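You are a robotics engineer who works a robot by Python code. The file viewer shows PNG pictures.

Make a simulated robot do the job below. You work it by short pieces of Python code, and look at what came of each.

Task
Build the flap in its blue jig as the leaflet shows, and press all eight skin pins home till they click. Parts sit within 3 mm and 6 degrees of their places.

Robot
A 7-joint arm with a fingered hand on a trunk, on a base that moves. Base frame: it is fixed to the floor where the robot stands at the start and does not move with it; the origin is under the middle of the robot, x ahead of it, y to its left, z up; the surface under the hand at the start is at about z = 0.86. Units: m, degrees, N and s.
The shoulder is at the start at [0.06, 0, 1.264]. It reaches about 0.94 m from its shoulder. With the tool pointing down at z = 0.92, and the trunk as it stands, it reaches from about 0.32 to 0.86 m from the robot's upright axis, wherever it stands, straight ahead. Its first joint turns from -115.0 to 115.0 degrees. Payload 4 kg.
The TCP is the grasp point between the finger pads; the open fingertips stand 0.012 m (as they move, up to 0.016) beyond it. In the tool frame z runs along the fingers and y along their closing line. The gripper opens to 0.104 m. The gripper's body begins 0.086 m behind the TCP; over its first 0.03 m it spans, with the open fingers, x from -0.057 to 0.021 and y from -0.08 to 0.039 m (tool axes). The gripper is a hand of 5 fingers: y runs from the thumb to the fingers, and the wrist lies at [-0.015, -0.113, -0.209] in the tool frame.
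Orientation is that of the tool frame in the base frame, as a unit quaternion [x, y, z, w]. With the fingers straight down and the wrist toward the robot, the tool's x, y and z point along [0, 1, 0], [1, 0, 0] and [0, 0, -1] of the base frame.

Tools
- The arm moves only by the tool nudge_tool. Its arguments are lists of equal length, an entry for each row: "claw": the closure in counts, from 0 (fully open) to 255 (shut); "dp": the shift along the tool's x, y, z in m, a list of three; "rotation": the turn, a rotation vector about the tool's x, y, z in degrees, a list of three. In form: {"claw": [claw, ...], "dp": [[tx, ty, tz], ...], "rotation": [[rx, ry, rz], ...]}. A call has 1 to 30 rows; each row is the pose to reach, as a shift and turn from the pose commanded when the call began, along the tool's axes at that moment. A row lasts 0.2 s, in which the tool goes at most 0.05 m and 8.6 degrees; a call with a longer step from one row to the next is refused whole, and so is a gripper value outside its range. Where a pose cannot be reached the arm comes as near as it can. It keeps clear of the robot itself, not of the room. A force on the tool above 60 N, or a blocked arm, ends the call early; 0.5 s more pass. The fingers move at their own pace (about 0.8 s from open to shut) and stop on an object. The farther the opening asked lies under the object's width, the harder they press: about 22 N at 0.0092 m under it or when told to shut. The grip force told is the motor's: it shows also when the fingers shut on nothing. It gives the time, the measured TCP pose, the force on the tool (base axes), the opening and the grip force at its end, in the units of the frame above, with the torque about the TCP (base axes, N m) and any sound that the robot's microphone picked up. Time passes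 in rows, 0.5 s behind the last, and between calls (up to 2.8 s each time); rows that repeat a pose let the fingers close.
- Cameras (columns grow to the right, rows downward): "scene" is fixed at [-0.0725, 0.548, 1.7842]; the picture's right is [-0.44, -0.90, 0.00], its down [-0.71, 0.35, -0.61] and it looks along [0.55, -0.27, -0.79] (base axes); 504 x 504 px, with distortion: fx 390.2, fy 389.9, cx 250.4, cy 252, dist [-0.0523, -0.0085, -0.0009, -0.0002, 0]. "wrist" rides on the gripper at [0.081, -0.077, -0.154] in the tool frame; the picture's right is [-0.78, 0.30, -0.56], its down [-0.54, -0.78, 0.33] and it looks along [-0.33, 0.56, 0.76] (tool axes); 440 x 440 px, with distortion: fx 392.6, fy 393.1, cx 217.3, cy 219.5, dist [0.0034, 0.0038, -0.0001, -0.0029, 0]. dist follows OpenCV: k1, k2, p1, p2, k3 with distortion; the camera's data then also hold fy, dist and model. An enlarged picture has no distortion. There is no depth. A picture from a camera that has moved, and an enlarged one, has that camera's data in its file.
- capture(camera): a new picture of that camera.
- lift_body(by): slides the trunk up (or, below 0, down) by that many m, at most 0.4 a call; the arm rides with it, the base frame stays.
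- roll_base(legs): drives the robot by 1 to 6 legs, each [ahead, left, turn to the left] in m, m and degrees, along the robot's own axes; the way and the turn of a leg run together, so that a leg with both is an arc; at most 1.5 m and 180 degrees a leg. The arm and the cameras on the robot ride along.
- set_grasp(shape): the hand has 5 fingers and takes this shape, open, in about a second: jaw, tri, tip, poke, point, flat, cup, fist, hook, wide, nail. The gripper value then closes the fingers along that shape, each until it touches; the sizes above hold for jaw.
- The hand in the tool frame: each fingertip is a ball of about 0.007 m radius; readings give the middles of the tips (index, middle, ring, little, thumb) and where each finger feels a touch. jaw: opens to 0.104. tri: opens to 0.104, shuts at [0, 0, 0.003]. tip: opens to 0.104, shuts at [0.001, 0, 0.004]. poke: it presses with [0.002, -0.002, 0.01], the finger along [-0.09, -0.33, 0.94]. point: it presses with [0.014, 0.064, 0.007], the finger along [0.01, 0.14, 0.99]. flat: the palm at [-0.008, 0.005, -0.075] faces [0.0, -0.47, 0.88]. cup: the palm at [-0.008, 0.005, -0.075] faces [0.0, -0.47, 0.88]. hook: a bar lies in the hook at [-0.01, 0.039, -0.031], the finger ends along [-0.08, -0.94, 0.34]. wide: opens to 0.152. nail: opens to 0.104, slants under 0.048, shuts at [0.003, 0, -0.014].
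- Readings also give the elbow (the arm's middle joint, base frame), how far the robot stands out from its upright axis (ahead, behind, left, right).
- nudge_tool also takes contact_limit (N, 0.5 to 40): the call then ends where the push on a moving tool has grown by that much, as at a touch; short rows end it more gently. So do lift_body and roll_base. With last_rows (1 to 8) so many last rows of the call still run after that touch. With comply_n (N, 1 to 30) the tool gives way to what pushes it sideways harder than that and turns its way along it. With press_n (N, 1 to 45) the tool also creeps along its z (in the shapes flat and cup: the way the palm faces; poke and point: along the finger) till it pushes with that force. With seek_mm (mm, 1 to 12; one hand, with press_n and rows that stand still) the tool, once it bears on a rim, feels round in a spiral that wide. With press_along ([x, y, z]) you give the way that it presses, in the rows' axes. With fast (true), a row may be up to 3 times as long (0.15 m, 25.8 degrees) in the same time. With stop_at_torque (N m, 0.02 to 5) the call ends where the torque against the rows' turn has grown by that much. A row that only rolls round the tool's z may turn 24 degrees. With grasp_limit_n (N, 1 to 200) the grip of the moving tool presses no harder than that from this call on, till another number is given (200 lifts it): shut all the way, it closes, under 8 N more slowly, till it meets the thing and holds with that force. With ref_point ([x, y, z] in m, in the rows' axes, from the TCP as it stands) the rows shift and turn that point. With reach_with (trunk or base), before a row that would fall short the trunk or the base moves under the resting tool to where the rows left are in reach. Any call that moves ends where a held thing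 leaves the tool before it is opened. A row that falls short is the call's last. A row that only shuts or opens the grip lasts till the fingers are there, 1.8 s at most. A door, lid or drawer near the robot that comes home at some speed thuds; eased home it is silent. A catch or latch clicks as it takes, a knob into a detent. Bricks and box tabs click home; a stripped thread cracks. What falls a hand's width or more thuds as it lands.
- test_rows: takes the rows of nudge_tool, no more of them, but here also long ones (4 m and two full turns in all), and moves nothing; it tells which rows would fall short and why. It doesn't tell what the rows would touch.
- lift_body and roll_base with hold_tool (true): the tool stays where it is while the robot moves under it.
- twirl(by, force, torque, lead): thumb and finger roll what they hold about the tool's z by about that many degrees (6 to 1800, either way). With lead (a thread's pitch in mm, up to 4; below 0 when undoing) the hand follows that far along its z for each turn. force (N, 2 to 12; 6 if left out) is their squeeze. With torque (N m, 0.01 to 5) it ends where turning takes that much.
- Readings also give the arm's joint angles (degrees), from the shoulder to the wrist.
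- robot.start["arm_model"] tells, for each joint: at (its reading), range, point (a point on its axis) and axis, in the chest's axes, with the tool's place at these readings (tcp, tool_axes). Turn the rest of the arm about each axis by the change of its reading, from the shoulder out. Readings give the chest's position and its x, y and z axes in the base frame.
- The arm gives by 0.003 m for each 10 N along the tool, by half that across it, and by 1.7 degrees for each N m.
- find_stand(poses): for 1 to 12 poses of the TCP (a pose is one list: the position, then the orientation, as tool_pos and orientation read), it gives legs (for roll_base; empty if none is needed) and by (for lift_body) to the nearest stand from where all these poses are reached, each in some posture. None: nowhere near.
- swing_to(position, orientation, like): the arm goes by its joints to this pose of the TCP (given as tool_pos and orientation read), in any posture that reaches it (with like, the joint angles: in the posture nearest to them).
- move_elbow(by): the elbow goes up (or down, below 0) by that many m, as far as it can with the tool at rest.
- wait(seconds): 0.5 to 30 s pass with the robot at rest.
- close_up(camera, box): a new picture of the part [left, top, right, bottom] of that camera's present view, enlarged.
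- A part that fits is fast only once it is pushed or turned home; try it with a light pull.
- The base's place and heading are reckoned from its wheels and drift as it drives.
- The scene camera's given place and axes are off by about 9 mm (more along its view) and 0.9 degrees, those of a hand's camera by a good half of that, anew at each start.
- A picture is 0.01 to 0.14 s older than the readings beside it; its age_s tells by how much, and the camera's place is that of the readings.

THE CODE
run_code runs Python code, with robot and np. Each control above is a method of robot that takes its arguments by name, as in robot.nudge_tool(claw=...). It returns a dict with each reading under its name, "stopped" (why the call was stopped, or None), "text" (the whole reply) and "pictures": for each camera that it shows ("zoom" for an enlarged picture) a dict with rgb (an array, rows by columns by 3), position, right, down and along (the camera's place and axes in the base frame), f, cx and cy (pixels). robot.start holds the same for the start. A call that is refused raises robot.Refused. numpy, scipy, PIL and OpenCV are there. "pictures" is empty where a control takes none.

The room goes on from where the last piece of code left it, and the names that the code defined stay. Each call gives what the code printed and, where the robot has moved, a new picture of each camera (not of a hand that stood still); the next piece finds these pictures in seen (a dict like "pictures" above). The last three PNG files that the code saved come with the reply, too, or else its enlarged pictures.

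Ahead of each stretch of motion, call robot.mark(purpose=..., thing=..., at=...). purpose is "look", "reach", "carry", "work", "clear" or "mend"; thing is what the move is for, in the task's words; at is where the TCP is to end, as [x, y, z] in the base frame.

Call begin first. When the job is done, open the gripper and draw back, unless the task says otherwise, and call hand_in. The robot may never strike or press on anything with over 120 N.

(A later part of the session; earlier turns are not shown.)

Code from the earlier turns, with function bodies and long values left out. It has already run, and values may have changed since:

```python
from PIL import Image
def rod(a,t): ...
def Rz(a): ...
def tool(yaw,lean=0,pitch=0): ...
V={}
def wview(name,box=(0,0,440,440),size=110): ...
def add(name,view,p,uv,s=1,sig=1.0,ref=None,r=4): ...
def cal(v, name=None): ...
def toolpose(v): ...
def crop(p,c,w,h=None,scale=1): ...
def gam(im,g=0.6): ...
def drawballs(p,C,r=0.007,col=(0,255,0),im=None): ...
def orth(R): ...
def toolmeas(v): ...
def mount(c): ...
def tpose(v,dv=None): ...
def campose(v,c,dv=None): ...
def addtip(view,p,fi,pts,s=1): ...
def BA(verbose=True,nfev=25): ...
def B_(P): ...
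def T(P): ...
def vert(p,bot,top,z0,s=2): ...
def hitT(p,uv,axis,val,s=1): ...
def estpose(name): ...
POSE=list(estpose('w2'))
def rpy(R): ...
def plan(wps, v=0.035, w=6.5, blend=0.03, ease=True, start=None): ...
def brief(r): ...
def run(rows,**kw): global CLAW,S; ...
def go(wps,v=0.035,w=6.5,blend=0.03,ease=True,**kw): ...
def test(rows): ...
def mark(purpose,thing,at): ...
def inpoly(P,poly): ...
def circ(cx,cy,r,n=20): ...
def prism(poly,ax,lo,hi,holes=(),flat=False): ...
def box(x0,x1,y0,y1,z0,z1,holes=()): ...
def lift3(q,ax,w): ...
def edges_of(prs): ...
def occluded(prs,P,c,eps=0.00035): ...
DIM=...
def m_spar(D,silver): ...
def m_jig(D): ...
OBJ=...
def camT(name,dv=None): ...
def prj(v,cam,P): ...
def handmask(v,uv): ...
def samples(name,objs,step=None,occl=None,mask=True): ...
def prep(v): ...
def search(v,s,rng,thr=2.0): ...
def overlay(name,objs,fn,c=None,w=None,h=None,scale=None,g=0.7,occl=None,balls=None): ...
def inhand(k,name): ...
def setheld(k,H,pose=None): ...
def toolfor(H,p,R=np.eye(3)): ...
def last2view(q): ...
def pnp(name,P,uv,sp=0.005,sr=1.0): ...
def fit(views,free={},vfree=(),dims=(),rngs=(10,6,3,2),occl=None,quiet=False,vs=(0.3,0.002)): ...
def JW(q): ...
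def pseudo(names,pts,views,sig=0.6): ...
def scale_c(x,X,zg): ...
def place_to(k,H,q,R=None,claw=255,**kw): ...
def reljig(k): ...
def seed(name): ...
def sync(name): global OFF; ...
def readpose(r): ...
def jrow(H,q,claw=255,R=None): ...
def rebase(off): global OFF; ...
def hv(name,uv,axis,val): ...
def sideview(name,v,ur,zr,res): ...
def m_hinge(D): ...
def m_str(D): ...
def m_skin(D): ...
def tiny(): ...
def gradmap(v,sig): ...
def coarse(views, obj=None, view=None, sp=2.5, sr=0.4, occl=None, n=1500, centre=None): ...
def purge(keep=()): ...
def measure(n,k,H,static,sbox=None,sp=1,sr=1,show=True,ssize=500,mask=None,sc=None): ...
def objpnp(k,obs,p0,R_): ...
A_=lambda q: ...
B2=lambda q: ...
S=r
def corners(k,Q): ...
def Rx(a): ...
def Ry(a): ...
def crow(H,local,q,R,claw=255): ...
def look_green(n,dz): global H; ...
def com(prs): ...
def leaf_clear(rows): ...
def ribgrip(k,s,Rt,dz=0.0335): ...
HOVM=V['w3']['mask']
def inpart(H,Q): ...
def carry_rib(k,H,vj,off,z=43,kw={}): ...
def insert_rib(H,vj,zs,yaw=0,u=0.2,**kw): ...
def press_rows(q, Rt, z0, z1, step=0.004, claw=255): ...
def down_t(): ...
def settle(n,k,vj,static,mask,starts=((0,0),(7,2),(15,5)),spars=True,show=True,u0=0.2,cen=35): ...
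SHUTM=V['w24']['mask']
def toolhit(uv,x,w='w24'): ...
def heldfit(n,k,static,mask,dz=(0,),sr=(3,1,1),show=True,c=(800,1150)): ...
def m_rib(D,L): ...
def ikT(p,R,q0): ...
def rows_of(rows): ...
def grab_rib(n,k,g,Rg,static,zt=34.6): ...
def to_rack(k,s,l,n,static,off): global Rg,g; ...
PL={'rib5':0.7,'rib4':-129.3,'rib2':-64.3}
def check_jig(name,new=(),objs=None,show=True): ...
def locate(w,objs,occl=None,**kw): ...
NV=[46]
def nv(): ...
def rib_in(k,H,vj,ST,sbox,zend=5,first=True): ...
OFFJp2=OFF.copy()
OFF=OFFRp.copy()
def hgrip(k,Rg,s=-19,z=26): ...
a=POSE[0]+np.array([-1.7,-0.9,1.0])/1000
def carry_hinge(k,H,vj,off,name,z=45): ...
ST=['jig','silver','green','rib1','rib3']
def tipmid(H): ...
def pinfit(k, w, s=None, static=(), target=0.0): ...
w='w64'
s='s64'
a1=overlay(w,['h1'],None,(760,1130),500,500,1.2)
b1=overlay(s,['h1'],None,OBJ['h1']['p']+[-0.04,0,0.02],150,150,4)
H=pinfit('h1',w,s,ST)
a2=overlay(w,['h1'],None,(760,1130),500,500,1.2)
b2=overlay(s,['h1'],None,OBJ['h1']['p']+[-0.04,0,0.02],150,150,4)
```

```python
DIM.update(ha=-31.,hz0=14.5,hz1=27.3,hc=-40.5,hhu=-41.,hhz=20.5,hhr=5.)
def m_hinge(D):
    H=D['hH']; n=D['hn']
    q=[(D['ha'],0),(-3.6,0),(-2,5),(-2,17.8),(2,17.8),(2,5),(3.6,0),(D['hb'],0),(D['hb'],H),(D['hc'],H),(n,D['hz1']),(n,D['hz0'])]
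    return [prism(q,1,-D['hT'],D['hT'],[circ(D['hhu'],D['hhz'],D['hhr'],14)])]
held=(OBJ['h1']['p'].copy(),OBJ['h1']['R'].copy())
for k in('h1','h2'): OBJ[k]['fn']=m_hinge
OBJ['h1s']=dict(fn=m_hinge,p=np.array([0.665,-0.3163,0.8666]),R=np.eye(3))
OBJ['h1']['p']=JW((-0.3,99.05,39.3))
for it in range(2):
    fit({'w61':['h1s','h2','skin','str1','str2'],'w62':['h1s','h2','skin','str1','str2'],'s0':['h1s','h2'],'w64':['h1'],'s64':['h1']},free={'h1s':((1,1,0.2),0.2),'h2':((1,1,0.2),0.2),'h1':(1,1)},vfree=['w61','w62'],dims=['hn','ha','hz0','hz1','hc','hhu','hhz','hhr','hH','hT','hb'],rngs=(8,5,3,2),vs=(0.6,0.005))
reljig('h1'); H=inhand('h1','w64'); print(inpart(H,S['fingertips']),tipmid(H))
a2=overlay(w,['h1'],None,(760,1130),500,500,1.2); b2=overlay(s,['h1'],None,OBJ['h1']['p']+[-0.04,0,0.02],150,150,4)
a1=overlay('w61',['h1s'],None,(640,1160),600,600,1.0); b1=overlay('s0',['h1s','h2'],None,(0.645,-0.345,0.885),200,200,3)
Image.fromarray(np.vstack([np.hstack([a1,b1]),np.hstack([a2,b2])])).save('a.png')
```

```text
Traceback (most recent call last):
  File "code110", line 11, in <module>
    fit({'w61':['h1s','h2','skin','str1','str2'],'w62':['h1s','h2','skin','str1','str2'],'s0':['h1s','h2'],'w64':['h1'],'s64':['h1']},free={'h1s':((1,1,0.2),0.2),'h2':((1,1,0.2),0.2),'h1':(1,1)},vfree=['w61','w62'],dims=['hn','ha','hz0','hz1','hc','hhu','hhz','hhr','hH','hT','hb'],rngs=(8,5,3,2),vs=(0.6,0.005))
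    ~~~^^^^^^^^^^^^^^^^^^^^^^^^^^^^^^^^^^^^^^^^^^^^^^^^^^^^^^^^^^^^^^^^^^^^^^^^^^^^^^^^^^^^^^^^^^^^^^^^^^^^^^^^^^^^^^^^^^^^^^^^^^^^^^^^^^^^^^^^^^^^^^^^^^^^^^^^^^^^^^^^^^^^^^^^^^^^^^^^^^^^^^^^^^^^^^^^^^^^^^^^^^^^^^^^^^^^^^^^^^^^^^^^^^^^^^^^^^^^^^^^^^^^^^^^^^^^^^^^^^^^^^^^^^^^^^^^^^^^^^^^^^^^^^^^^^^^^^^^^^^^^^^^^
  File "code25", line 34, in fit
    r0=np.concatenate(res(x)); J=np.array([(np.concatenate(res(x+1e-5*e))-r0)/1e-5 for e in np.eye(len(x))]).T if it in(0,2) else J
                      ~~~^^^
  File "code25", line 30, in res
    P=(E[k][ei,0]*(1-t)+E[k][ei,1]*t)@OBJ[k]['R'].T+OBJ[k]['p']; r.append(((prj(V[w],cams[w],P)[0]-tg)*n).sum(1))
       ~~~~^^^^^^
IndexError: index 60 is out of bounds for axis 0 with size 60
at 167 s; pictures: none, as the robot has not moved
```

```python
def edges_of(prs):
    E=[]
    for pr in prs:
        for j,q in enumerate([pr['poly']]+pr['holes']):
            A=lift3(q,pr['ax'],pr['lo']); B=lift3(q,pr['ax'],pr['hi'])
            E.append(np.stack([B,np.roll(B,-1,0)],1))
            if pr['flat']: continue
            E.append(np.stack([A,np.roll(A,-1,0)],1))
            if j==0:
                d=np.roll(q,-1,0)-q; d/=np.linalg.norm(d,axis=1)[:,None]; k=(d*np.roll(d,1,0)).sum(1)<pr.get('thr',0.85)
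                E.append(np.stack([A[k],B[k]],1))
    return np.concatenate(E)
def m_hinge(D):
    H=D['hH']; n=D['hn']
    q=[(D['ha'],0),(-3.6,0),(-2,5),(-2,17.8),(2,17.8),(2,5),(3.6,0),(D['hb'],0),(D['hb'],H),(D['hc'],H),(n,D['hz1']),(n,D['hz0'])]
    return [dict(prism(q,1,-D['hT'],D['hT'],[circ(D['hhu'],D['hhz'],D['hhr'],14)]),thr=0.93)]
for k in('h1','h2','h1s'): OBJ[k]['fn']=m_hinge
for it in range(2):
    fit({'w61':['h1s','h2','skin','str1','str2'],'w62':['h1s','h2','skin','str1','str2'],'s0':['h1s','h2'],'w64':['h1'],'s64':['h1']},free={'h1s':((1,1,0.2),0.2),'h2':((1,1,0.2),0.2),'h1':(1,1)},vfree=['w61','w62'],dims=['hn','ha','hz0','hz1','hc','hhu','hhz','hhr','hH','hT','hb'],rngs=(8,5,3,2),vs=(0.6,0.005))
reljig('h1'); H=inhand('h1','w64'); print(inpart(H,S['fingertips']),tipmid(H))
a2=overlay(w,['h1'],None,(760,1130),500,500,1.2); b2=overlay(s,['h1'],None,OBJ['h1']['p']+[-0.04,0,0.02],150,150,4)
a1=overlay('w61',['h1s'],None,(640,1160),600,600,1.0); b1=overlay('s0',['h1s','h2'],None,(0.645,-0.345,0.885),200,200,3)
Image.fromarray(np.vstack([np.hstack([a1,b1]),np.hstack([a2,b2])])).save('a.png')
```

```text
w61/h1s 166/207 0.47  w61/h2 228/229 0.17  w61/skin 112/180 0.36  w61/str1 405/496 0.75  w61/str2 52/67 0.57  w62/h1s 136/173 0.35  w62/h2 144/147 0.15  w62/skin 79/98 0.34  w62/str1 426/543 0.74  w62/str2 36/49 0.77  s0/h1s 140/146 0.27  s0/h2 138/146 0.23  w64/h1 90/113 0.29  s64/h1 69/172 0.55
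h1s p [ 665.01 -316.08  866.72] rot [-0.03 -0.02  0.1 ] sd [0.2  0.13 0.15] [0.15 0.15 0.11]
h2 p [ 664.01 -376.19  866.83] rot [-0.22  0.04 -0.14] sd [0.23 0.11 0.16] [0.11 0.17 0.07]
h1 p [576.6  402.01 919.95] rot [-0.7   2.86 -0.32] sd [0.29 0.2  0.34] [0.39 0.43 0.34]
w61 corr [ 2.8  0.2 -3. ] [ 0.04 -0.36 -0.15] sd [0.1  0.18 0.12]
w62 corr [ 2.6  0.3 -3.3] [ 0.03 -0.38 -0.24] sd [0.09 0.12 0.12]
{'hn': (-52.65, 0.21), 'ha': (-29.26, 0.46), 'hz0': (13.32, 0.26), 'hz1': (27.68, 0.26), 'hc': (-40.54, 0.26), 'hhu': (-39.92, 0.23), 'hhz': (20.49, 0.22), 'hhr': (5.03, 0.09), 'hH': (34.41, 0.19), 'hT': (3.01, 0.02), 'hb': (15.83, 0.27)}
w61/h1s 168/207 0.38  w61/h2 226/229 0.17  w61/skin 115/180 0.32  w61/str1 439/495 0.35  w61/str2 56/67 0.67  w62/h1s 143/173 0.40  w62/h2 145/148 0.18  w62/skin 80/99 0.28  w62/str1 514/541 0.38  w62/str2 36/51 0.69  s0/h1s 142/146 0.29  s0/h2 138/144 0.23  w64/h1 90/114 0.28  s64/h1 70/172 0.55
h1s p [ 664.96 -316.    866.78] rot [ 0.03 -0.04  0.13] sd [0.19 0.12 0.15] [0.15 0.16 0.11]
h2 p [ 663.99 -376.07  866.95] rot [-0.23  0.1  -0.08] sd [0.22 0.1  0.16] [0.11 0.17 0.06]
h1 p [576.47 401.97 920.07] rot [-0.74  2.67 -0.34] sd [0.28 0.2  0.34] [0.39 0.42 0.33]
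w61 corr [ 3.2  0.3 -3.1] [ 0.04 -0.15 -0.07] sd [0.08 0.16 0.12]
w62 corr [ 2.8  0.4 -3.4] [ 0.01 -0.16 -0.15] sd [0.08 0.11 0.11]
{'hn': (-52.42, 0.21), 'ha': (-29.02, 0.45), 'hz0': (13.31, 0.25), 'hz1': (27.75, 0.26), 'hc': (-40.31, 0.25), 'hhu': (-39.73, 0.22), 'hhz': (20.53, 0.22), 'hhr': (5.03, 0.09), 'hH': (34.41, 0.19), 'hT': (3.01, 0.02), 'hb': (15.82, 0.27)}
h1 rel jig [-1.16 98.99 39.57] [-0.8   2.42 -0.34]
[array([-27.7,   7.9,  22. ]), array([-12.2,   8.9,  27.1]), array([-18. ,  -6.8,  98.6]), array([ -8.5,  -8.6, 106.5]), array([-21.2,  -7.1,  25.6])] 0.6500000000000004
at 167 s; pictures: a.png
```

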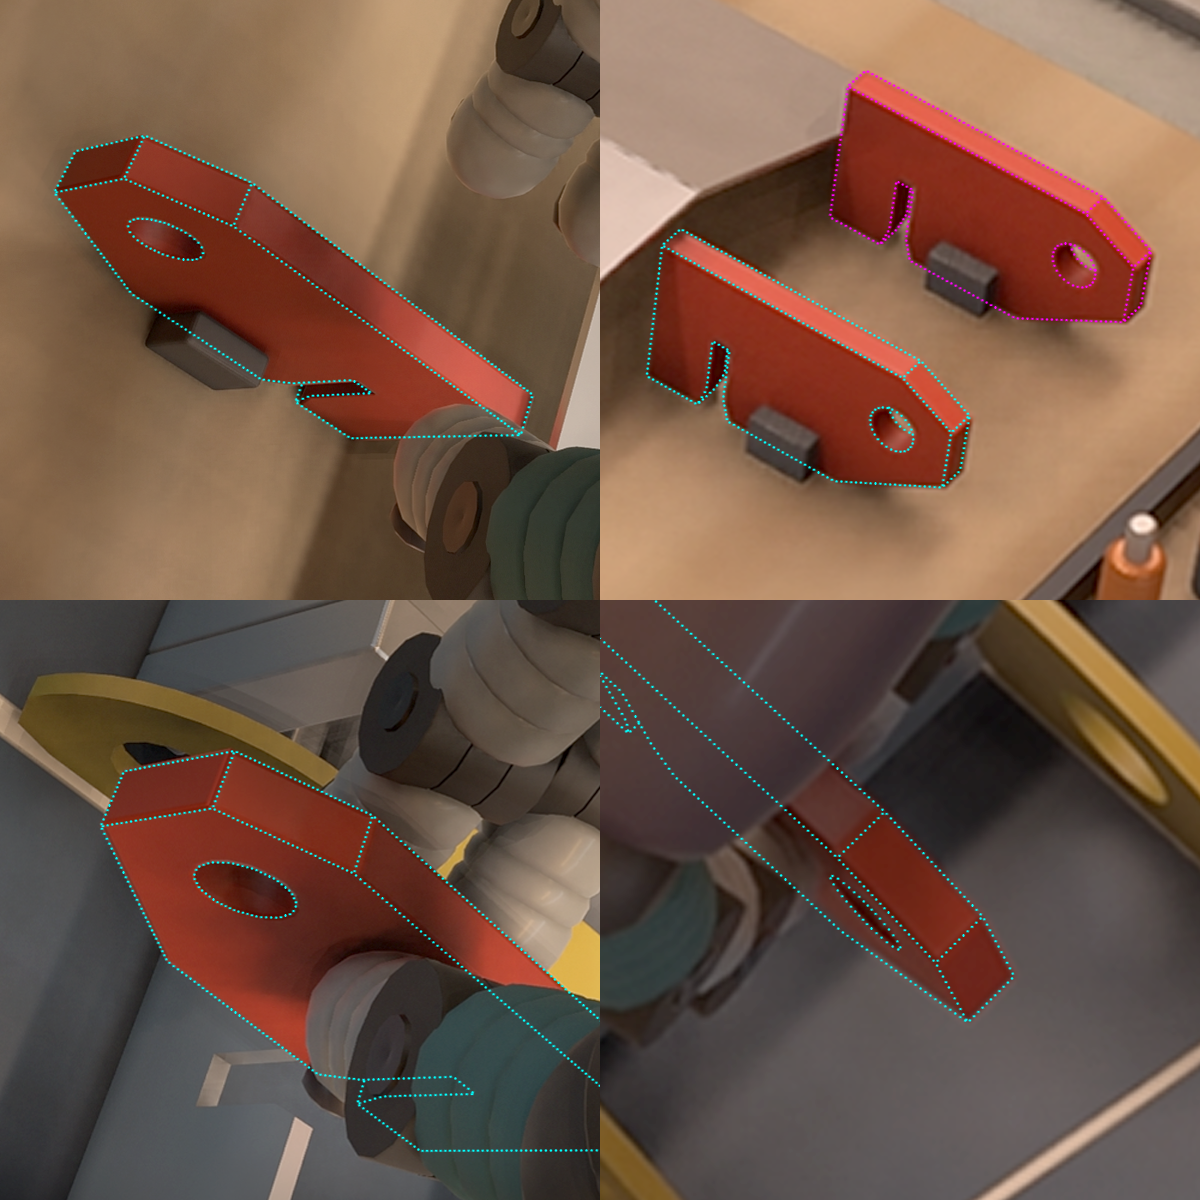

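```python
del OBJ['h1s']
I3=np.eye(3)
r=run(plan([jrow(H,(0.1,97.8,35),255,I3),jrow(H,(0.1,97.8,21),255,I3)],v=0.006,w=2,blend=0.0))
def hmeas(k,H,ST,sbox,show=True):
    H=measure(nv(),k,H,ST,sbox,mask=SHUTM,sp=0.8,sr=1,show=show,ssize=300,sc=(-0.02,0,0.02))
    print(corners(k,[(0,0,0),(0,0,18),(-53,0,20)]),'tips',inpart(H,S['fingertips']),tipmid(H)); return H
H=hmeas('h1',H,ST,(100,320,190,400))
```

```text
t 168.0 | stopped: None | read-est mm [-1.  -2.3  0.6] deg [-0.12 -0.1   0.25] | at [0.5558 0.4011 0.93  ] | F [0.2 0.2 0.7] M [0.   0.01 0.  ] | open 0.0032 grip 8.2
    fingertips: [[0.0077, 0.0072, 0.0046], [-0.0092, 0.0077, 0.0034], [-0.0254, -0.0039, -0.0658], [-0.0369, -0.0052, -0.0705], [0.0002, -0.0086, 0.0031]] | touch: [[0.0078, 0.0029, 0.0039], [-0.0088, 0.0028, 0.0036], -, -, [0.0004, -0.0032, 0.0024]] | joint angles: [-18.6, 51.4, 30.8, 97.5, -47.8, -1.1, -15.8] | joints allow a turn about the tool's z of: [80.0, -170.0]
w65/jig 125/155 0.58  w65/silver 129/181 0.67  w65/green 61/96 0.60  w65/rib1 335/416 0.51  w65/rib3 50/63 1.15
w65 corr [-4.1  1.4 -1.2] [0.01 0.18 0.03] sd [0.08 0.08 0.11]
 score 0.83 tool vs plan mm [-1.2  -0.99  0.37] deg [-0.09  0.08  0.21]
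 held score 0.82
w65/h1 81/103 0.43  w65/jig 124/155 0.58  w65/silver 125/175 0.66  w65/green 63/96 0.62  w65/rib1 336/416 0.51  w65/rib3 49/62 1.14  s65/h1 63/169 0.37
h1 p [577.32 399.39 902.64] rot [ 0.22 -1.45 -1.08] sd [0.29 0.28 0.47] [0.43 0.57 0.43]
w65 corr [-4.1  1.4 -1.2] [0.02 0.2  0.03] sd [0.08 0.08 0.11]
h1 rel jig [-0.23 96.39 22.15] [ 0.17 -1.69 -1.08]
in hand [-0.0134 -0.0015  0.0332] [ 10.7747  14.2628 -89.0248]
[array([-0.23, 96.39, 22.15]), array([-0.76, 96.34, 40.14]), array([-53.79,  97.34,  40.57])] tips [array([-28.1,   7.9,  22.1]), array([-12.2,   8.1,  27.9]), array([-15.7,  -6.2,  98.4]), array([ -5.9,  -7.8, 106. ]), array([-21.3,  -8.1,  25. ])] -0.04999999999999982
at 168 s; pictures: scene, wrist, a.png
```

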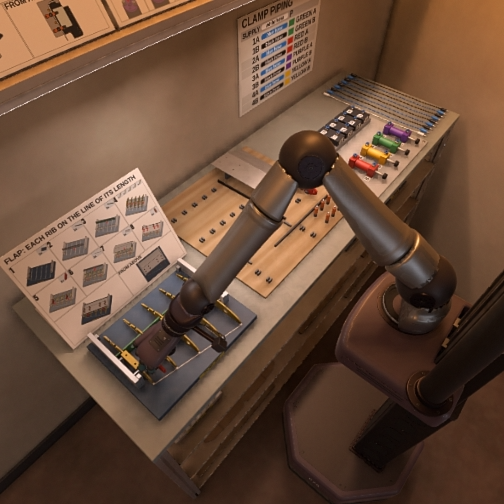

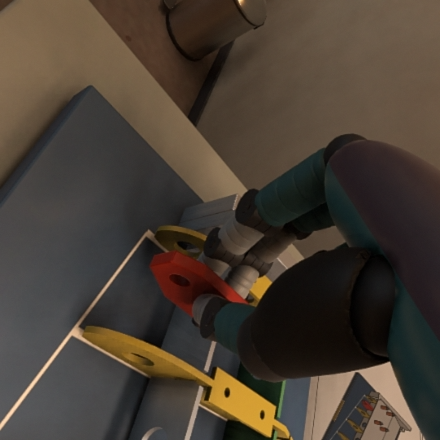

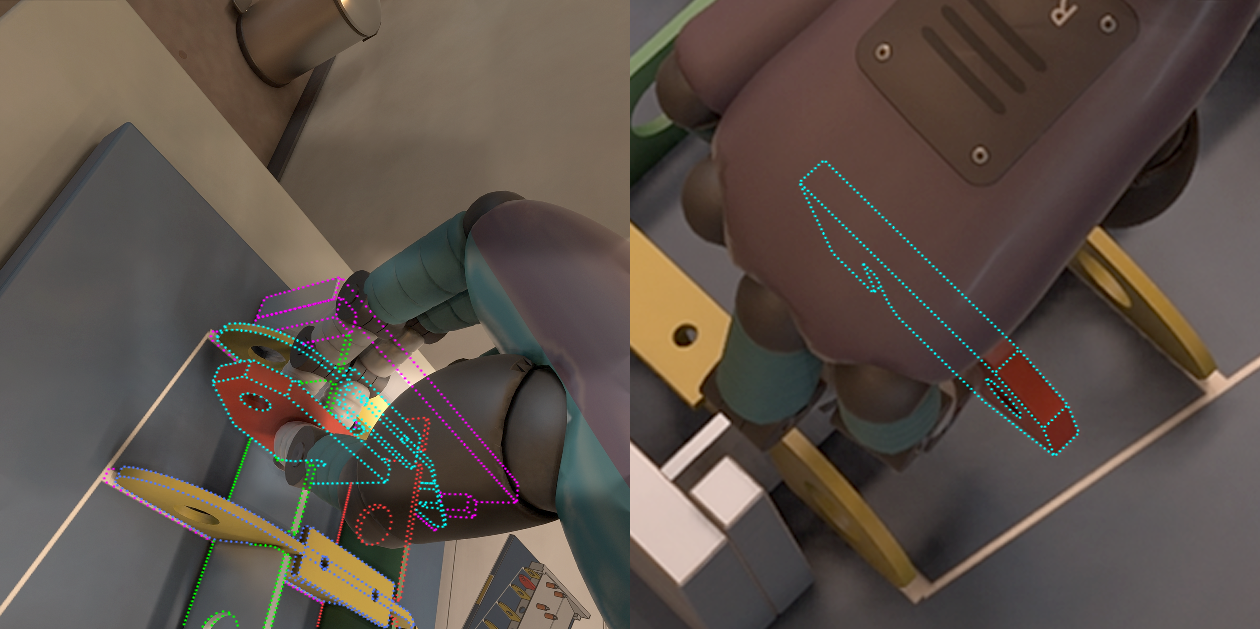

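```python
Rq=Ry(-0.8)@Rz(-0.5)
r=run([jrow(H,(0.1,97.8,z),255,Rq) for z in (21,19.5,17.5,15.5,13,10,7,4.5)])
H=hmeas('h1',H,ST,(100,320,190,400))
```

```text
t 169.9 | stopped: None | read-est mm [ 1.3 -0.9  0.5] deg [-0.02 -0.37  0.02] | at [0.5553 0.4014 0.9131] | F [ 0.2 -0.1 -0.5] M [-0.02 -0.04  0.  ] | open 0.002 grip 8.1
    fingertips: [[0.0077, 0.0072, 0.0046], [-0.0094, 0.0079, 0.0045], [-0.0254, -0.0039, -0.0658], [-0.0369, -0.0052, -0.0705], [0.0002, -0.0086, 0.0031]] | touch: [[0.0079, 0.0021, 0.0039], [-0.0089, 0.003, 0.0045], -, -, [-0.0001, -0.0032, 0.0035]] | joint angles: [-18.1, 54.2, 31.2, 96.2, -48.7, -1.4, -16.7] | joints allow a turn about the tool's z of: [70.0, -160.0]
w66/jig 80/128 0.58  w66/silver 105/137 0.63  w66/green 58/77 0.30  w66/rib1 270/411 0.67  w66/rib3 44/58 0.56
w66 corr [-5.2  0.7 -1.1] [-0.   -0.01 -0.28] sd [0.08 0.08 0.11]
 score 0.79 tool vs plan mm [-0.19 -0.9   0.24] deg [ 0.07 -0.37 -0.32]
 held score 0.85
w66/h1 81/96 0.36  w66/jig 77/128 0.61  w66/silver 103/136 0.57  w66/green 56/77 0.33  w66/rib1 265/411 0.66  w66/rib3 45/58 0.63  s66/h1 58/158 0.32
h1 p [576.91 399.62 885.17] rot [-0.58  0.48  0.58] sd [0.3  0.24 0.41] [0.41 0.52 0.38]
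w66 corr [-5.2  0.7 -1.1] [ 0.   -0.03 -0.28] sd [0.08 0.08 0.11]
h1 rel jig [-0.57 96.61  4.67] [-0.64  0.23  0.58]
in hand [-0.0127 -0.0017  0.0332] [ 11.456   15.7436 -87.4222]
[array([-0.57, 96.61,  4.67]), array([-0.49, 96.81, 22.67]), array([-53.48,  96.29,  24.89])] tips [array([-27.8,   8.5,  21.7]), array([-11.5,   8.5,  26.9]), array([-17.6,  -6.8,  98.1]), array([ -8.1,  -8.8, 105.9]), array([-21.5,  -7.6,  24.5])] 0.4500000000000002
at 170 s; pictures: scene, wrist, a.png
```

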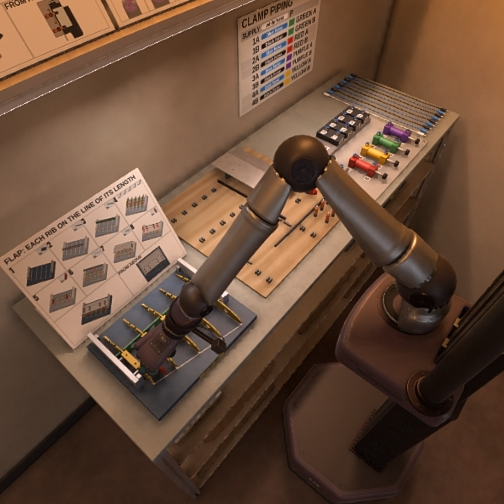

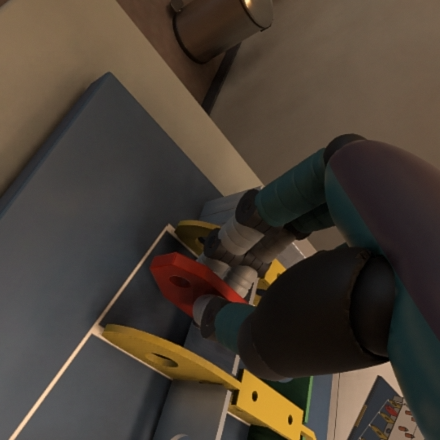

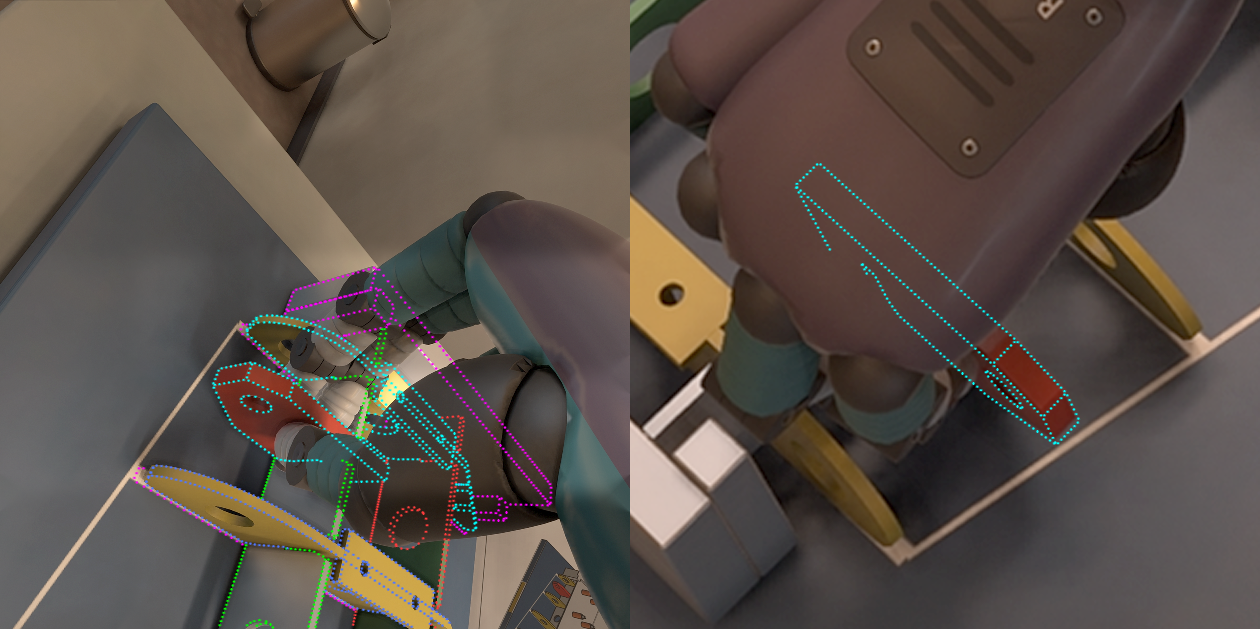

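```python
p0,Rr=POSE[0].copy(),POSE[1].copy()
r=run([(p0+[0,0,-0.003],Rr,255),(p0+[0,0,-0.003],Rr,228)])
mark('clear','first hinge',p0+[0,0,0.03])
OFFH=np.array([0.003,0.0003,-0.0032])
Rg=Ry(-16)@Rx(1)@tool(88); g=hgrip('h2',Rg,s=-20.5,z=26.5)
mark('reach','second hinge',g)
rebase(OFFH); p0=POSE[0].copy()
rows=plan([(p0+[0,0,0.014],Rr,226,0.012),(p0+[0,-0.002,0.04],Rr,205,0.022),(np.array([p0[0]+0.02,p0[1]-0.07,0.968]),Rr,195),((0.625,0.1,0.968),Rg,195),((g[0]-0.004,g[1]+0.05,0.95),Rg,195),(g+[0,0,0.023],Rg,195,0.025)],v=0.044,blend=0.04)
print(len(rows),leaf_clear(rows),[((x[0]-p0)*1000).round(1) for x in rows[:4]]); t=robot.test_rows(**rows_of(rows))['text']; print(t.split('\n')[0])
if t.startswith('every'):
    run(rows); w='w%d'%nv(); wview(w); V[w]['mask']=HOVM
    SB=['h2','skin','str1','str2']; locate(w,SB,sp=4)
    overlay(w,SB,'a.png',scale=0.5)
    PLH={'h1':97.8}; OBJ['h1']['p']=JW((0,97.8,0)); OBJ['h1']['R']=OBJ['jig']['R'].copy()
    PL['h1']=97.8; check_jig('s%d'%NV[0],['h1'])
```

```text
t 171.1 | stopped: None | read-est mm [-0.3 -0.7  0.6] deg [0.17 0.09 0.24] | at [0.5551 0.4005 0.9103] | F [-0.2 -0.   0. ] M [ 0.02 -0.01  0.02] | open 0.0102 grip 0.0
    fingertips: [[0.0076, 0.0125, 0.0043], [-0.0092, 0.0119, 0.0042], [-0.0254, -0.0039, -0.0658], [-0.0369, -0.0052, -0.0705], [0.0001, -0.013, 0.0038]] | touch: [-, [-0.0082, 0.0332, -0.0006], -, -, -] | joint angles: [-18.6, 54.4, 30.5, 96.3, -48.5, -2.1, -16.7] | joints allow a turn about the tool's z of: [70.0, -160.0]
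23 0.153 [array([0. , 0. , 5.9]), array([ 0. , -0.5, 21. ]), array([ 2.1, -9.2, 40.7]), array([ 13.2, -46.9,  53. ])]
every row is in reach
t 177.0 | stopped: None | read-est mm [2.8 1.2 0.7] deg [-0.03  0.25  0.3 ] | at [ 0.6426 -0.376   0.9198] | F [-0.8  0.8 -0.3] M [-0.01 -0.03 -0.01] | open 0.0248 grip 0.0
    fingertips: [[0.0077, 0.0185, 0.0049], [-0.0089, 0.0191, 0.0036], [-0.0253, -0.0065, -0.0562], [-0.0355, -0.0075, -0.0621], [-0.0008, -0.019, 0.0033]] | joint angles: [69.4, 90.8, 80.0, 46.8, -42.6, 85.9, -121.7] | joints allow a turn about the tool's z of: [160.0, -60.0]
w67/h2 113/193 0.82  w67/skin 76/99 0.14  w67/str1 347/383 0.48  w67/str2 57/84 0.56
w67 corr [ 4.   0.1 -3.8] [ 0.29  0.05 -0.07] sd [0.06 0.07 0.15]
 score 0.92 tool vs plan mm [ 3.65  1.11 -0.65] deg [0.25 0.31 0.13]
0.95 silver rel jig [ 0.32  0.65 -0.51] [-0.09 -0.54 -0.06]
0.98 green rel jig [70.55  0.72 -0.49] [ 0.02 -0.54  0.03]
0.81 rib5 rel jig [0.04 0.89 0.1 ] [1.05 0.01 0.4 ]
0.81 rib4 rel jig [  -0.15 -129.41    0.27] [0.17 0.   0.5 ]
0.84 rib2 rel jig [  0.02 -64.85   0.11] [-0.41 -0.03  0.67]
0.81 rib1 rel jig [ 0.02 64.87  0.07] [-1.    0.06  0.19]
0.53 rib3 rel jig [  0.04 131.64   0.05] [ 1.2  -0.1  -0.16]
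0.92 h1 rel jig [-0.46 97.15  0.09] [-1.8   0.22  1.03]
at 177 s; pictures: scene, wrist, a.png, b.png
```

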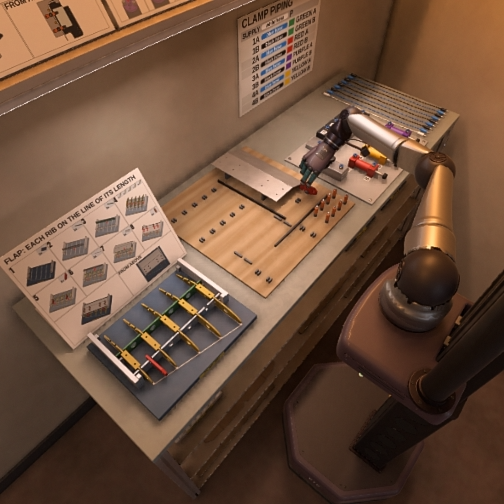

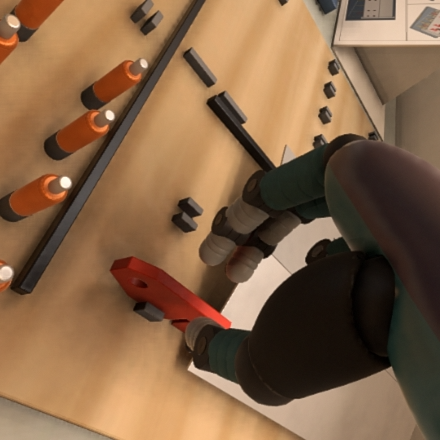

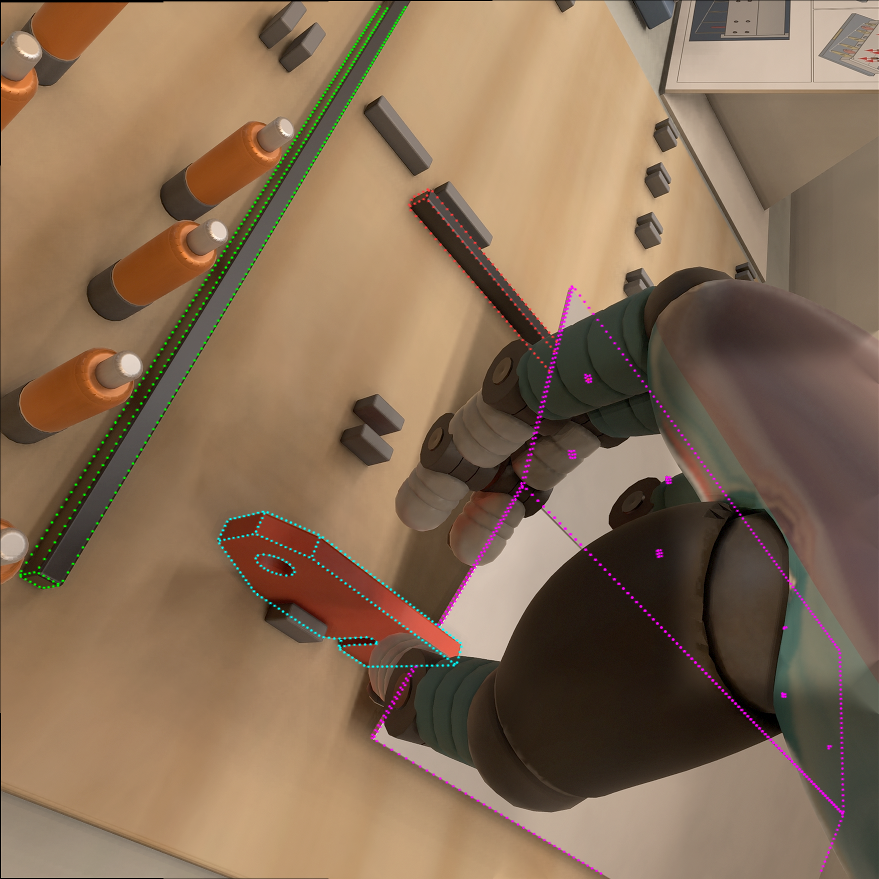

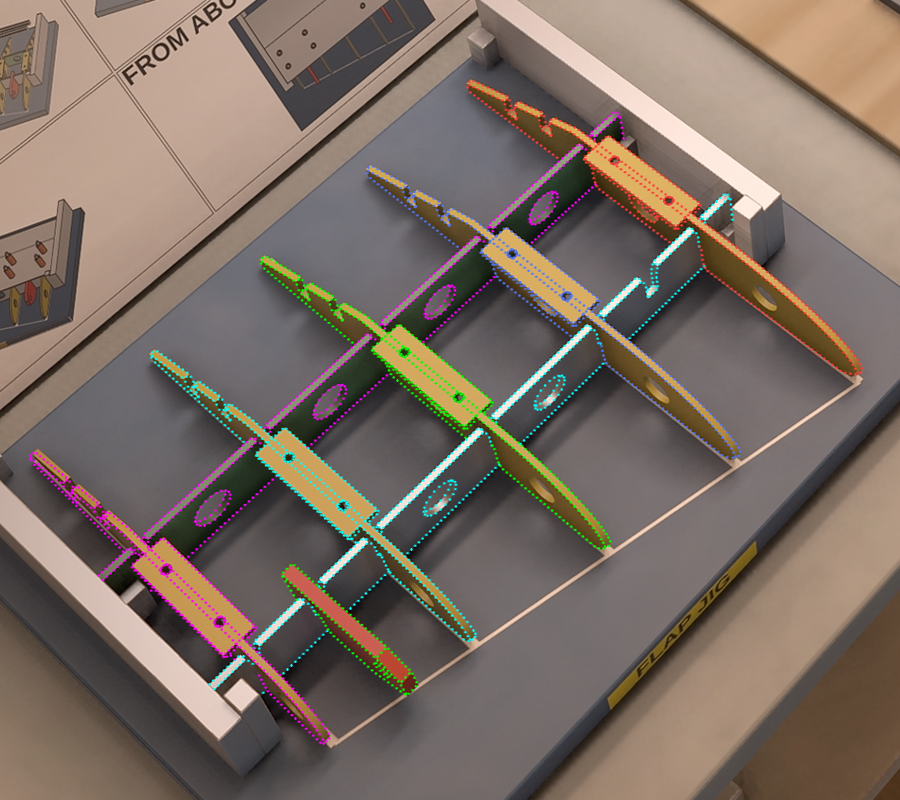

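```python
sync(w); OFFH2=OFF.copy()
r=go([(g+[0,0,0.014],Rg,195),(g,Rg,195)],v=0.011,blend=0.01)
w='w%d'%nv(); wview(w); V[w]['mask']=HOVM; locate(w,SB,sp=1)
fit({w:['h2']},free={'h2':(0.5,0.3)},rngs=(4,3,2)); H=inhand('h2',w); sync(w)
t=np.array(inpart(H,S['fingertips']))[[0,1,4]]; print('tips',t)
d=np.array([-20.5-(t[0,0]+t[1,0]+2*t[2,0])/4,-(t[0,1]+t[1,1]+2*t[2,1])/4,26.5-(t[0,2]+t[1,2]+2*t[2,2])/4]); print(d)
if abs(d).max()<3.5:
    a=POSE[0]+d/1000
    r=run(([(a,POSE[1],205)] if np.linalg.norm(d)>0.7 else [])+[(a,POSE[1],255)],grasp_limit_n=8)
    H=heldfit(nv(),'h2',['skin','str2','str1'],SHUTM,dz=(0,),c=(800,1150)); print(OBJ['h2']['p'],tipmid(H))
check_jig('s%d'%NV[0],['rib3'],show=False)
```

```text
t 178.1 | stopped: None | read-est mm [ 2.  -1.4 -0. ] deg [-0.51  0.13  0.12] | at [ 0.6426 -0.376   0.8968] | F [-0.1  0.2 -0.6] M [ 0.01 -0.02 -0.02] | open 0.0248 grip 0.0
    fingertips: [[0.0077, 0.0185, 0.0049], [-0.0089, 0.0191, 0.0036], [-0.0253, -0.0065, -0.0562], [-0.0355, -0.0075, -0.0621], [-0.0008, -0.019, 0.0033]] | joint angles: [69.6, 92.4, 79.0, 46.7, -43.1, 84.3, -123.2] | joints allow a turn about the tool's z of: [160.0, -60.0]
w68/h2 142/180 0.75  w68/skin 36/54 0.77  w68/str1 301/355 0.36  w68/str2 56/82 0.73
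w68 corr [ 3.4  0.4 -1.8] [ 0.09 -0.16 -0.1 ] sd [0.05 0.11 0.17]
 score 0.86 tool vs plan mm [ 1.01 -0.43  2.24] deg [-0.37 -0.1   0.  ]
w68/h2 153/183 0.56
h2 p [ 664.02 -375.94  867.  ] rot [-0.08  0.02  0.07] sd [0.29 0.2  0.34] [0.23 0.22 0.15]
tips [[-25.9  18.3  25.6]
 [-10.3  18.3  31.5]
 [-19.3 -19.5  28.7]]
[-1.8    0.6   -2.125]
t 180.2 | stopped: None | read-est mm [-0.  -0.8  0.4] deg [-0.12  0.25 -0.02] | at [ 0.6418 -0.3758  0.897 ] | F [-0.1  0.8 -0.7] M [ 0.01  0.   -0.01] | open 0.0022 grip 7.9
    fingertips: [[0.0088, 0.0071, 0.0034], [-0.0088, 0.008, 0.0047], [-0.0247, -0.0073, -0.0627], [-0.035, -0.0076, -0.0673], [0.0001, -0.0086, 0.0036]] | touch: [[0.0084, 0.0029, 0.0039], [-0.0094, 0.003, 0.0039], -, -, [-0.0001, -0.0025, 0.0024]] | joint angles: [69.9, 92.6, 78.8, 47.2, -43.2, 84.0, -123.2] | joints allow a turn about the tool's z of: [160.0, -60.0]
w69/skin 55/73 0.31  w69/str2 63/92 0.71  w69/str1 288/360 0.40
w69 corr [ 3.7  0.3 -3.4] [ 0.1  -0.29  0.01] sd [0.1  0.11 0.26]
 score 0.86 tool vs plan mm [ 0.04  0.14 -0.77] deg [ 0.11 -0.13  0.03]
  start 0 0.6 [ 0.2862  0.3046 -0.3559] [1.  0.1 0.7]
tips [array([-29.7,   8.2,  23.8]), array([-12.4,   8.4,  27.5]), array([-16.8,  -7. ,  96.6]), array([ -8.2,  -7.7, 103.9]), array([-22. ,  -7.8,  26. ])] touch [array([-29.4,   4. ,  23.4]), array([-12.3,   3.4,  28.4]), None, None, array([-21.9,  -1.8,  27.2])]
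[ 0.6643 -0.3756  0.8666] 0.25000000000000044
0.95 silver rel jig [ 0.33  0.66 -0.52] [-0.08 -0.54 -0.06]
0.97 green rel jig [70.56  0.72 -0.51] [ 0.01 -0.54  0.02]
0.82 rib5 rel jig [0.05 0.85 0.09] [0.98 0.01 0.41]
0.81 rib4 rel jig [  -0.12 -129.53    0.26] [-0.05 -0.02  0.54]
0.83 rib2 rel jig [  0.03 -64.86   0.1 ] [-0.41 -0.01  0.66]
0.80 rib1 rel jig [ 0.03 64.85  0.06] [-1.01  0.04  0.19]
0.75 rib3 rel jig [  0.06 131.02   0.07] [ 0.   -0.17 -0.53]
0.91 h1 rel jig [-0.49 97.22  0.08] [-1.8   0.17  1.2 ]
at 180 s; pictures: scene, wrist, a.png
```

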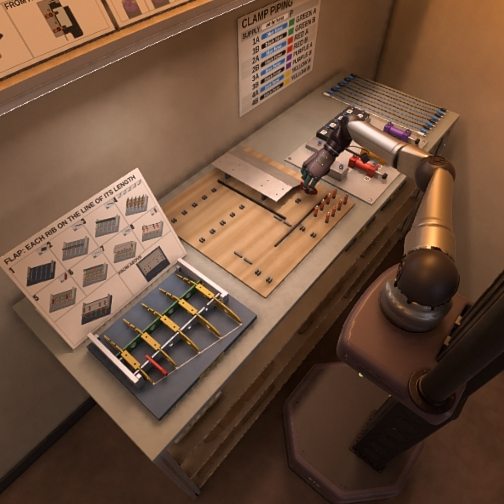

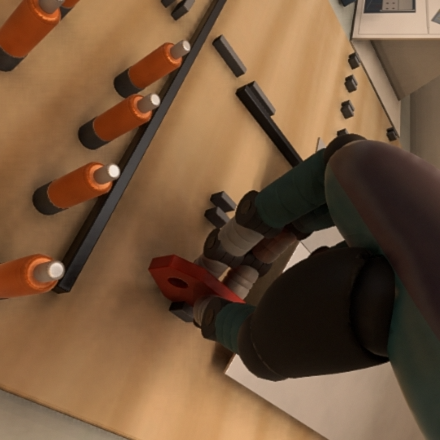

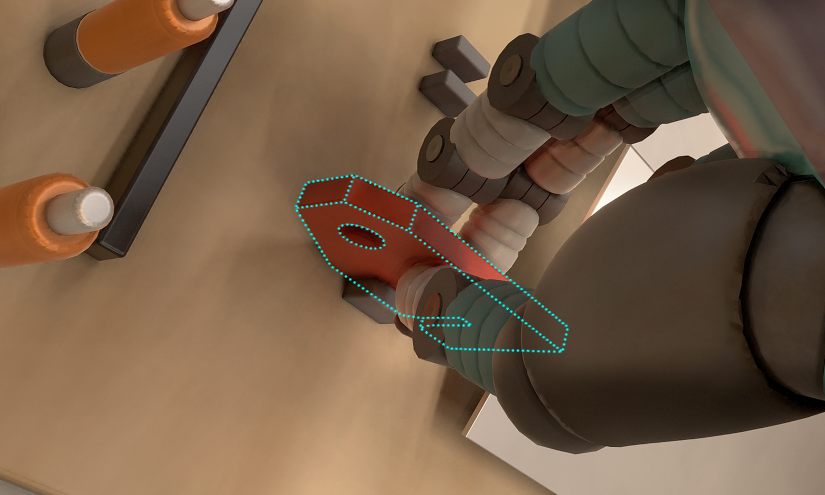

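```python
r=carry_hinge('h2',H,-97.2,np.array([-0.0035,0.001,-0.0015]),'second hinge',z=46)
ST=['jig','silver','green','rib2','rib4','rib5']
H=measure(nv(),'h2',H,ST,(150,270,250,370),mask=SHUTM,sp=1.2,sr=1.2,ssize=300,sc=(-0.02,0,0.02))
print(corners('h2',[(0,0,0),(0,0,18),(-53,0,20)]),'tips',inpart(H,S['fingertips']),tipmid(H))
```

```text
20 rows, leaflet 0.208 [array([-3.7,  0. ,  1.4]), array([-8.7,  0. , 10.6]), array([-10.4,   0. ,  28.5]), array([-12.8,   4.1,  45.4])]
every row is in reach
t 185.4 | stopped: None | read-est mm [-0.3 -0.4 -0.6] deg [-0.15  0.22  0.32] | at [0.5554 0.2065 0.9559] | F [-0.2  0.2 -0.4] M [ 0.04 -0.03 -0.03] | open 0.0012 grip 7.9
    fingertips: [[0.0088, 0.0071, 0.0034], [-0.0088, 0.008, 0.0047], [-0.0253, -0.004, -0.0649], [-0.0361, -0.0049, -0.0708], [0.0001, -0.0086, 0.0036]] | touch: [[0.0087, 0.0019, 0.0041], [-0.0089, 0.0028, 0.0041], -, -, [-0.0001, -0.0033, 0.0026]] | joint angles: [26.3, 52.3, 56.7, 116.0, -55.0, 8.7, -32.8] | joints allow a turn about the tool's z of: [360.0, -180.0]
w70/jig 463/764 0.75  w70/silver 420/502 0.32  w70/green 150/233 0.68  w70/rib2 109/160 0.60  w70/rib4 367/495 0.63  w70/rib5 161/187 0.72
w70 corr [-2.6  0.9 -0.9] [ 0.35  0.21 -0.01] sd [0.08 0.05 0.07]
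 score 0.81 tool vs plan mm [ 0.8  -0.13 -0.26] deg [0.33 0.4  0.26]
 held score 0.81
w70/h2 91/116 0.25  w70/jig 453/763 0.76  w70/silver 423/501 0.31  w70/green 151/233 0.71  w70/rib2 113/161 0.57  w70/rib4 354/496 0.49  w70/rib5 164/187 0.67  s70/h2 95/163 0.59
h2 p [578.65 205.27 925.86] rot [-0.22  0.39  0.5 ] sd [0.26 0.19 0.38] [0.38 0.47 0.31]
w70 corr [-2.5  0.9 -1. ] [0.36 0.22 0.  ] sd [0.07 0.05 0.07]
h2 rel jig [  1.01 -97.7   45.56] [-0.28  0.14  0.5 ]
in hand [-0.0135 -0.0006  0.0347] [ 12.1637  12.8832 -86.6933]
[array([  1.01, -97.7 ,  45.56]), array([  1.05, -97.61,  63.56]), array([-51.94, -98.07,  65.7 ])] tips [array([-29.7,   8.7,  24. ]), array([-12.4,   8.8,  27.6]), array([-16.4,  -4.1,  98.9]), array([ -7.7,  -5.5, 107.5]), array([-22. ,  -7.4,  26. ])] 0.6749999999999998
at 185 s; pictures: scene, wrist, a.png
```

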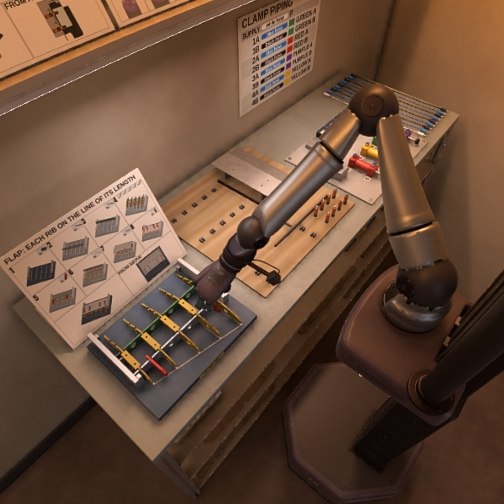

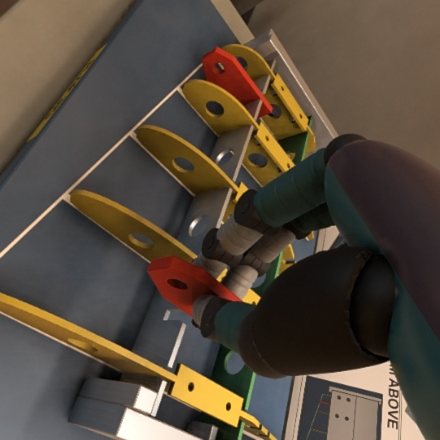

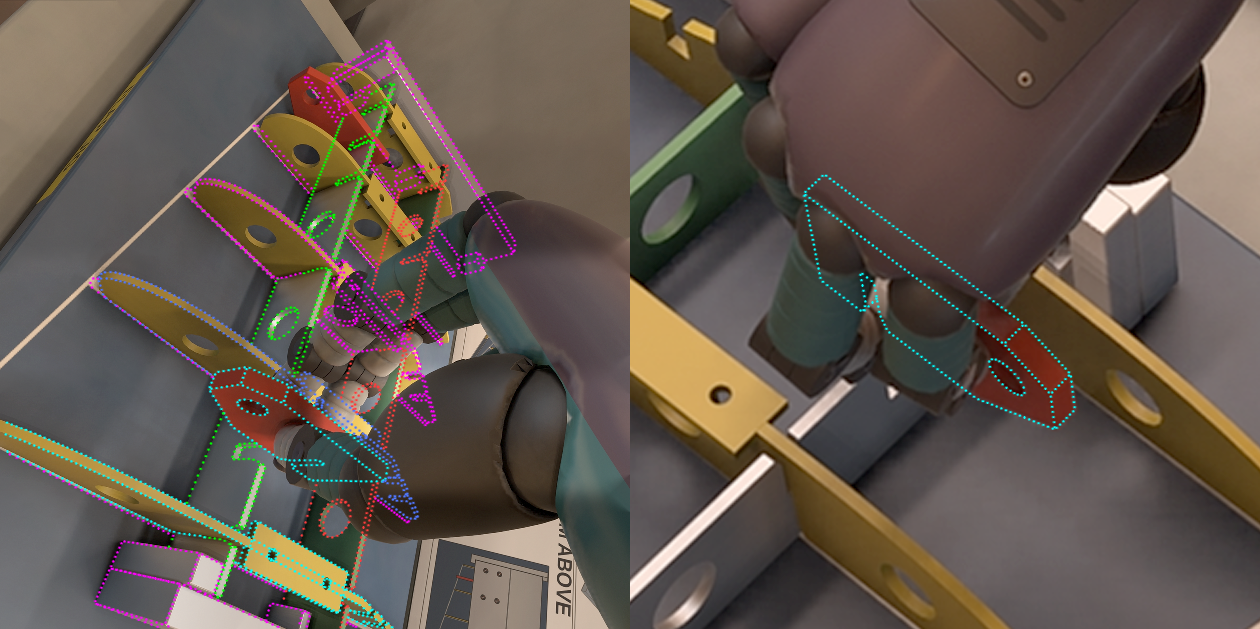

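```python
vj=-96.9
r=run(plan([jrow(H,(0.2,vj,35),255,I3),jrow(H,(0.2,vj,21),255,I3)],v=0.007,w=2,blend=0.0))
H=hmeas('h2',H,ST,(150,270,250,370),show=False)
c=np.array(corners('h2',[(0,0,0),(0,0,18)])); e=max(abs(c[0,0]-0.2),abs(c[1,1]-vj)); print(e)
if e<2:
    r=run([jrow(H,(0.2,vj,z),255,I3) for z in (min(20.5,c[0,2]),19,17.3,15.5,13,10,7,4.5)])
    H=hmeas('h2',H,ST,(150,270,250,370))
```

```text
t 186.8 | stopped: None | read-est mm [-0.2  0.2  0.9] deg [-0.3  -0.39  0.05] | at [0.5553 0.2073 0.931 ] | F [ 0.6 -0.4 -0.8] M [-0.02  0.02 -0.01] | open 0.0012 grip 8.4
    fingertips: [[0.0088, 0.0071, 0.0034], [-0.0088, 0.008, 0.0047], [-0.0253, -0.004, -0.0649], [-0.0361, -0.0049, -0.0708], [0.0001, -0.0086, 0.0036]] | touch: [[0.0089, 0.0017, 0.004], [-0.0093, 0.0041, 0.004], -, -, [0.0003, -0.0033, 0.0033]] | joint angles: [21.0, 52.0, 48.8, 116.3, -56.1, 2.0, -31.1] | joints allow a turn about the tool's z of: [360.0, -180.0]
w71/jig 465/750 0.73  w71/silver 314/425 0.41  w71/green 114/186 0.54  w71/rib2 100/144 0.86  w71/rib4 377/528 0.60  w71/rib5 144/158 0.73
w71 corr [-2.6  0.2 -2.1] [0.24 0.23 0.02] sd [0.07 0.05 0.06]
 score 0.79 tool vs plan mm [-0.47 -0.72 -0.67] deg [ 0.01 -0.16  0.02]
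 held score 0.87
w71/h2 85/103 0.39  w71/jig 470/750 0.73  w71/silver 315/422 0.42  w71/green 117/186 0.58  w71/rib2 104/145 0.83  w71/rib4 375/528 0.54  w71/rib5 144/158 0.70  s71/h2 111/156 0.51
h2 p [577.53 205.35 900.71] rot [ 0.13 -0.07 -0.14] sd [0.26 0.19 0.37] [0.38 0.47 0.31]
w71 corr [-2.6  0.2 -2.1] [0.25 0.24 0.03] sd [0.07 0.05 0.06]
h2 rel jig [  0.   -97.64  20.41] [ 0.07 -0.32 -0.13]
in hand [-0.0137 -0.0007  0.0347] [ 12.0643  12.73   -86.8732]
[array([  0.  , -97.64,  20.41]), array([ -0.1 , -97.67,  38.41]), array([-53.11, -97.55,  40.12])] tips [array([-29.8,   8.7,  24. ]), array([-12.5,   8.8,  27.6]), array([-16.2,  -4. ,  98.9]), array([ -7.5,  -5.3, 107.5]), array([-22.1,  -7.3,  26. ])] 0.7250000000000001
0.769999999999996
t 188.9 | stopped: None | read-est mm [-1.3 -1.2 -0.9] deg [-0.6  -0.11 -0.18] | at [0.5552 0.2073 0.9145] | F [ 0.1 -1.3  0. ] M [0.01 0.03 0.01] | open 0.002 grip 8.3
    fingertips: [[0.0088, 0.0071, 0.0034], [-0.0088, 0.008, 0.0047], [-0.0253, -0.004, -0.0649], [-0.0361, -0.0049, -0.0708], [0.0001, -0.0086, 0.0036]] | touch: [[0.0081, 0.0021, 0.0042], [-0.0091, 0.0022, 0.0043], -, -, [0.0004, -0.0042, 0.003]] | joint angles: [18.2, 52.9, 45.2, 115.5, -56.1, -0.1, -30.9] | joints allow a turn about the tool's z of: [360.0, -180.0]
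w72/jig 486/753 0.70  w72/silver 276/374 0.61  w72/green 102/157 0.58  w72/rib2 104/144 0.88  w72/rib4 368/522 0.59  w72/rib5 137/152 0.81
w72 corr [-1.4  1.  -1. ] [0.3  0.24 0.06] sd [0.06 0.05 0.06]
 score 0.79 tool vs plan mm [-0.3  -0.16  0.1 ] deg [-0.26  0.13 -0.16]
 held score 0.92
w72/h2 89/99 0.26  w72/jig 494/754 0.66  w72/silver 271/374 0.60  w72/green 100/156 0.61  w72/rib2 105/147 0.86  w72/rib4 375/523 0.53  w72/rib5 137/152 0.82  s72/h2 93/144 0.56
h2 p [576.93 205.83 884.52] rot [-0.33  1.33  0.32] sd [0.27 0.19 0.37] [0.36 0.48 0.3 ]
w72 corr [-1.4  1.  -1. ] [0.3  0.26 0.07] sd [0.06 0.05 0.06]
h2 rel jig [ -0.53 -97.18   4.21] [-0.39  1.08  0.32]
in hand [-0.0132 -0.0006  0.0349] [ 12.709   13.5105 -86.3132]
[array([ -0.53, -97.18,   4.21]), array([ -0.19, -97.06,  22.21]), array([-53.14, -97.33,  25.21])] tips [array([-29.8,   8.9,  23.9]), array([-12.5,   8.8,  27.7]), array([-17.5,  -4.1,  98.9]), array([ -8.9,  -5.6, 107.7]), array([-22.2,  -7.3,  25.9])] 0.7750000000000008
at 189 s; pictures: scene, wrist, a.png
```

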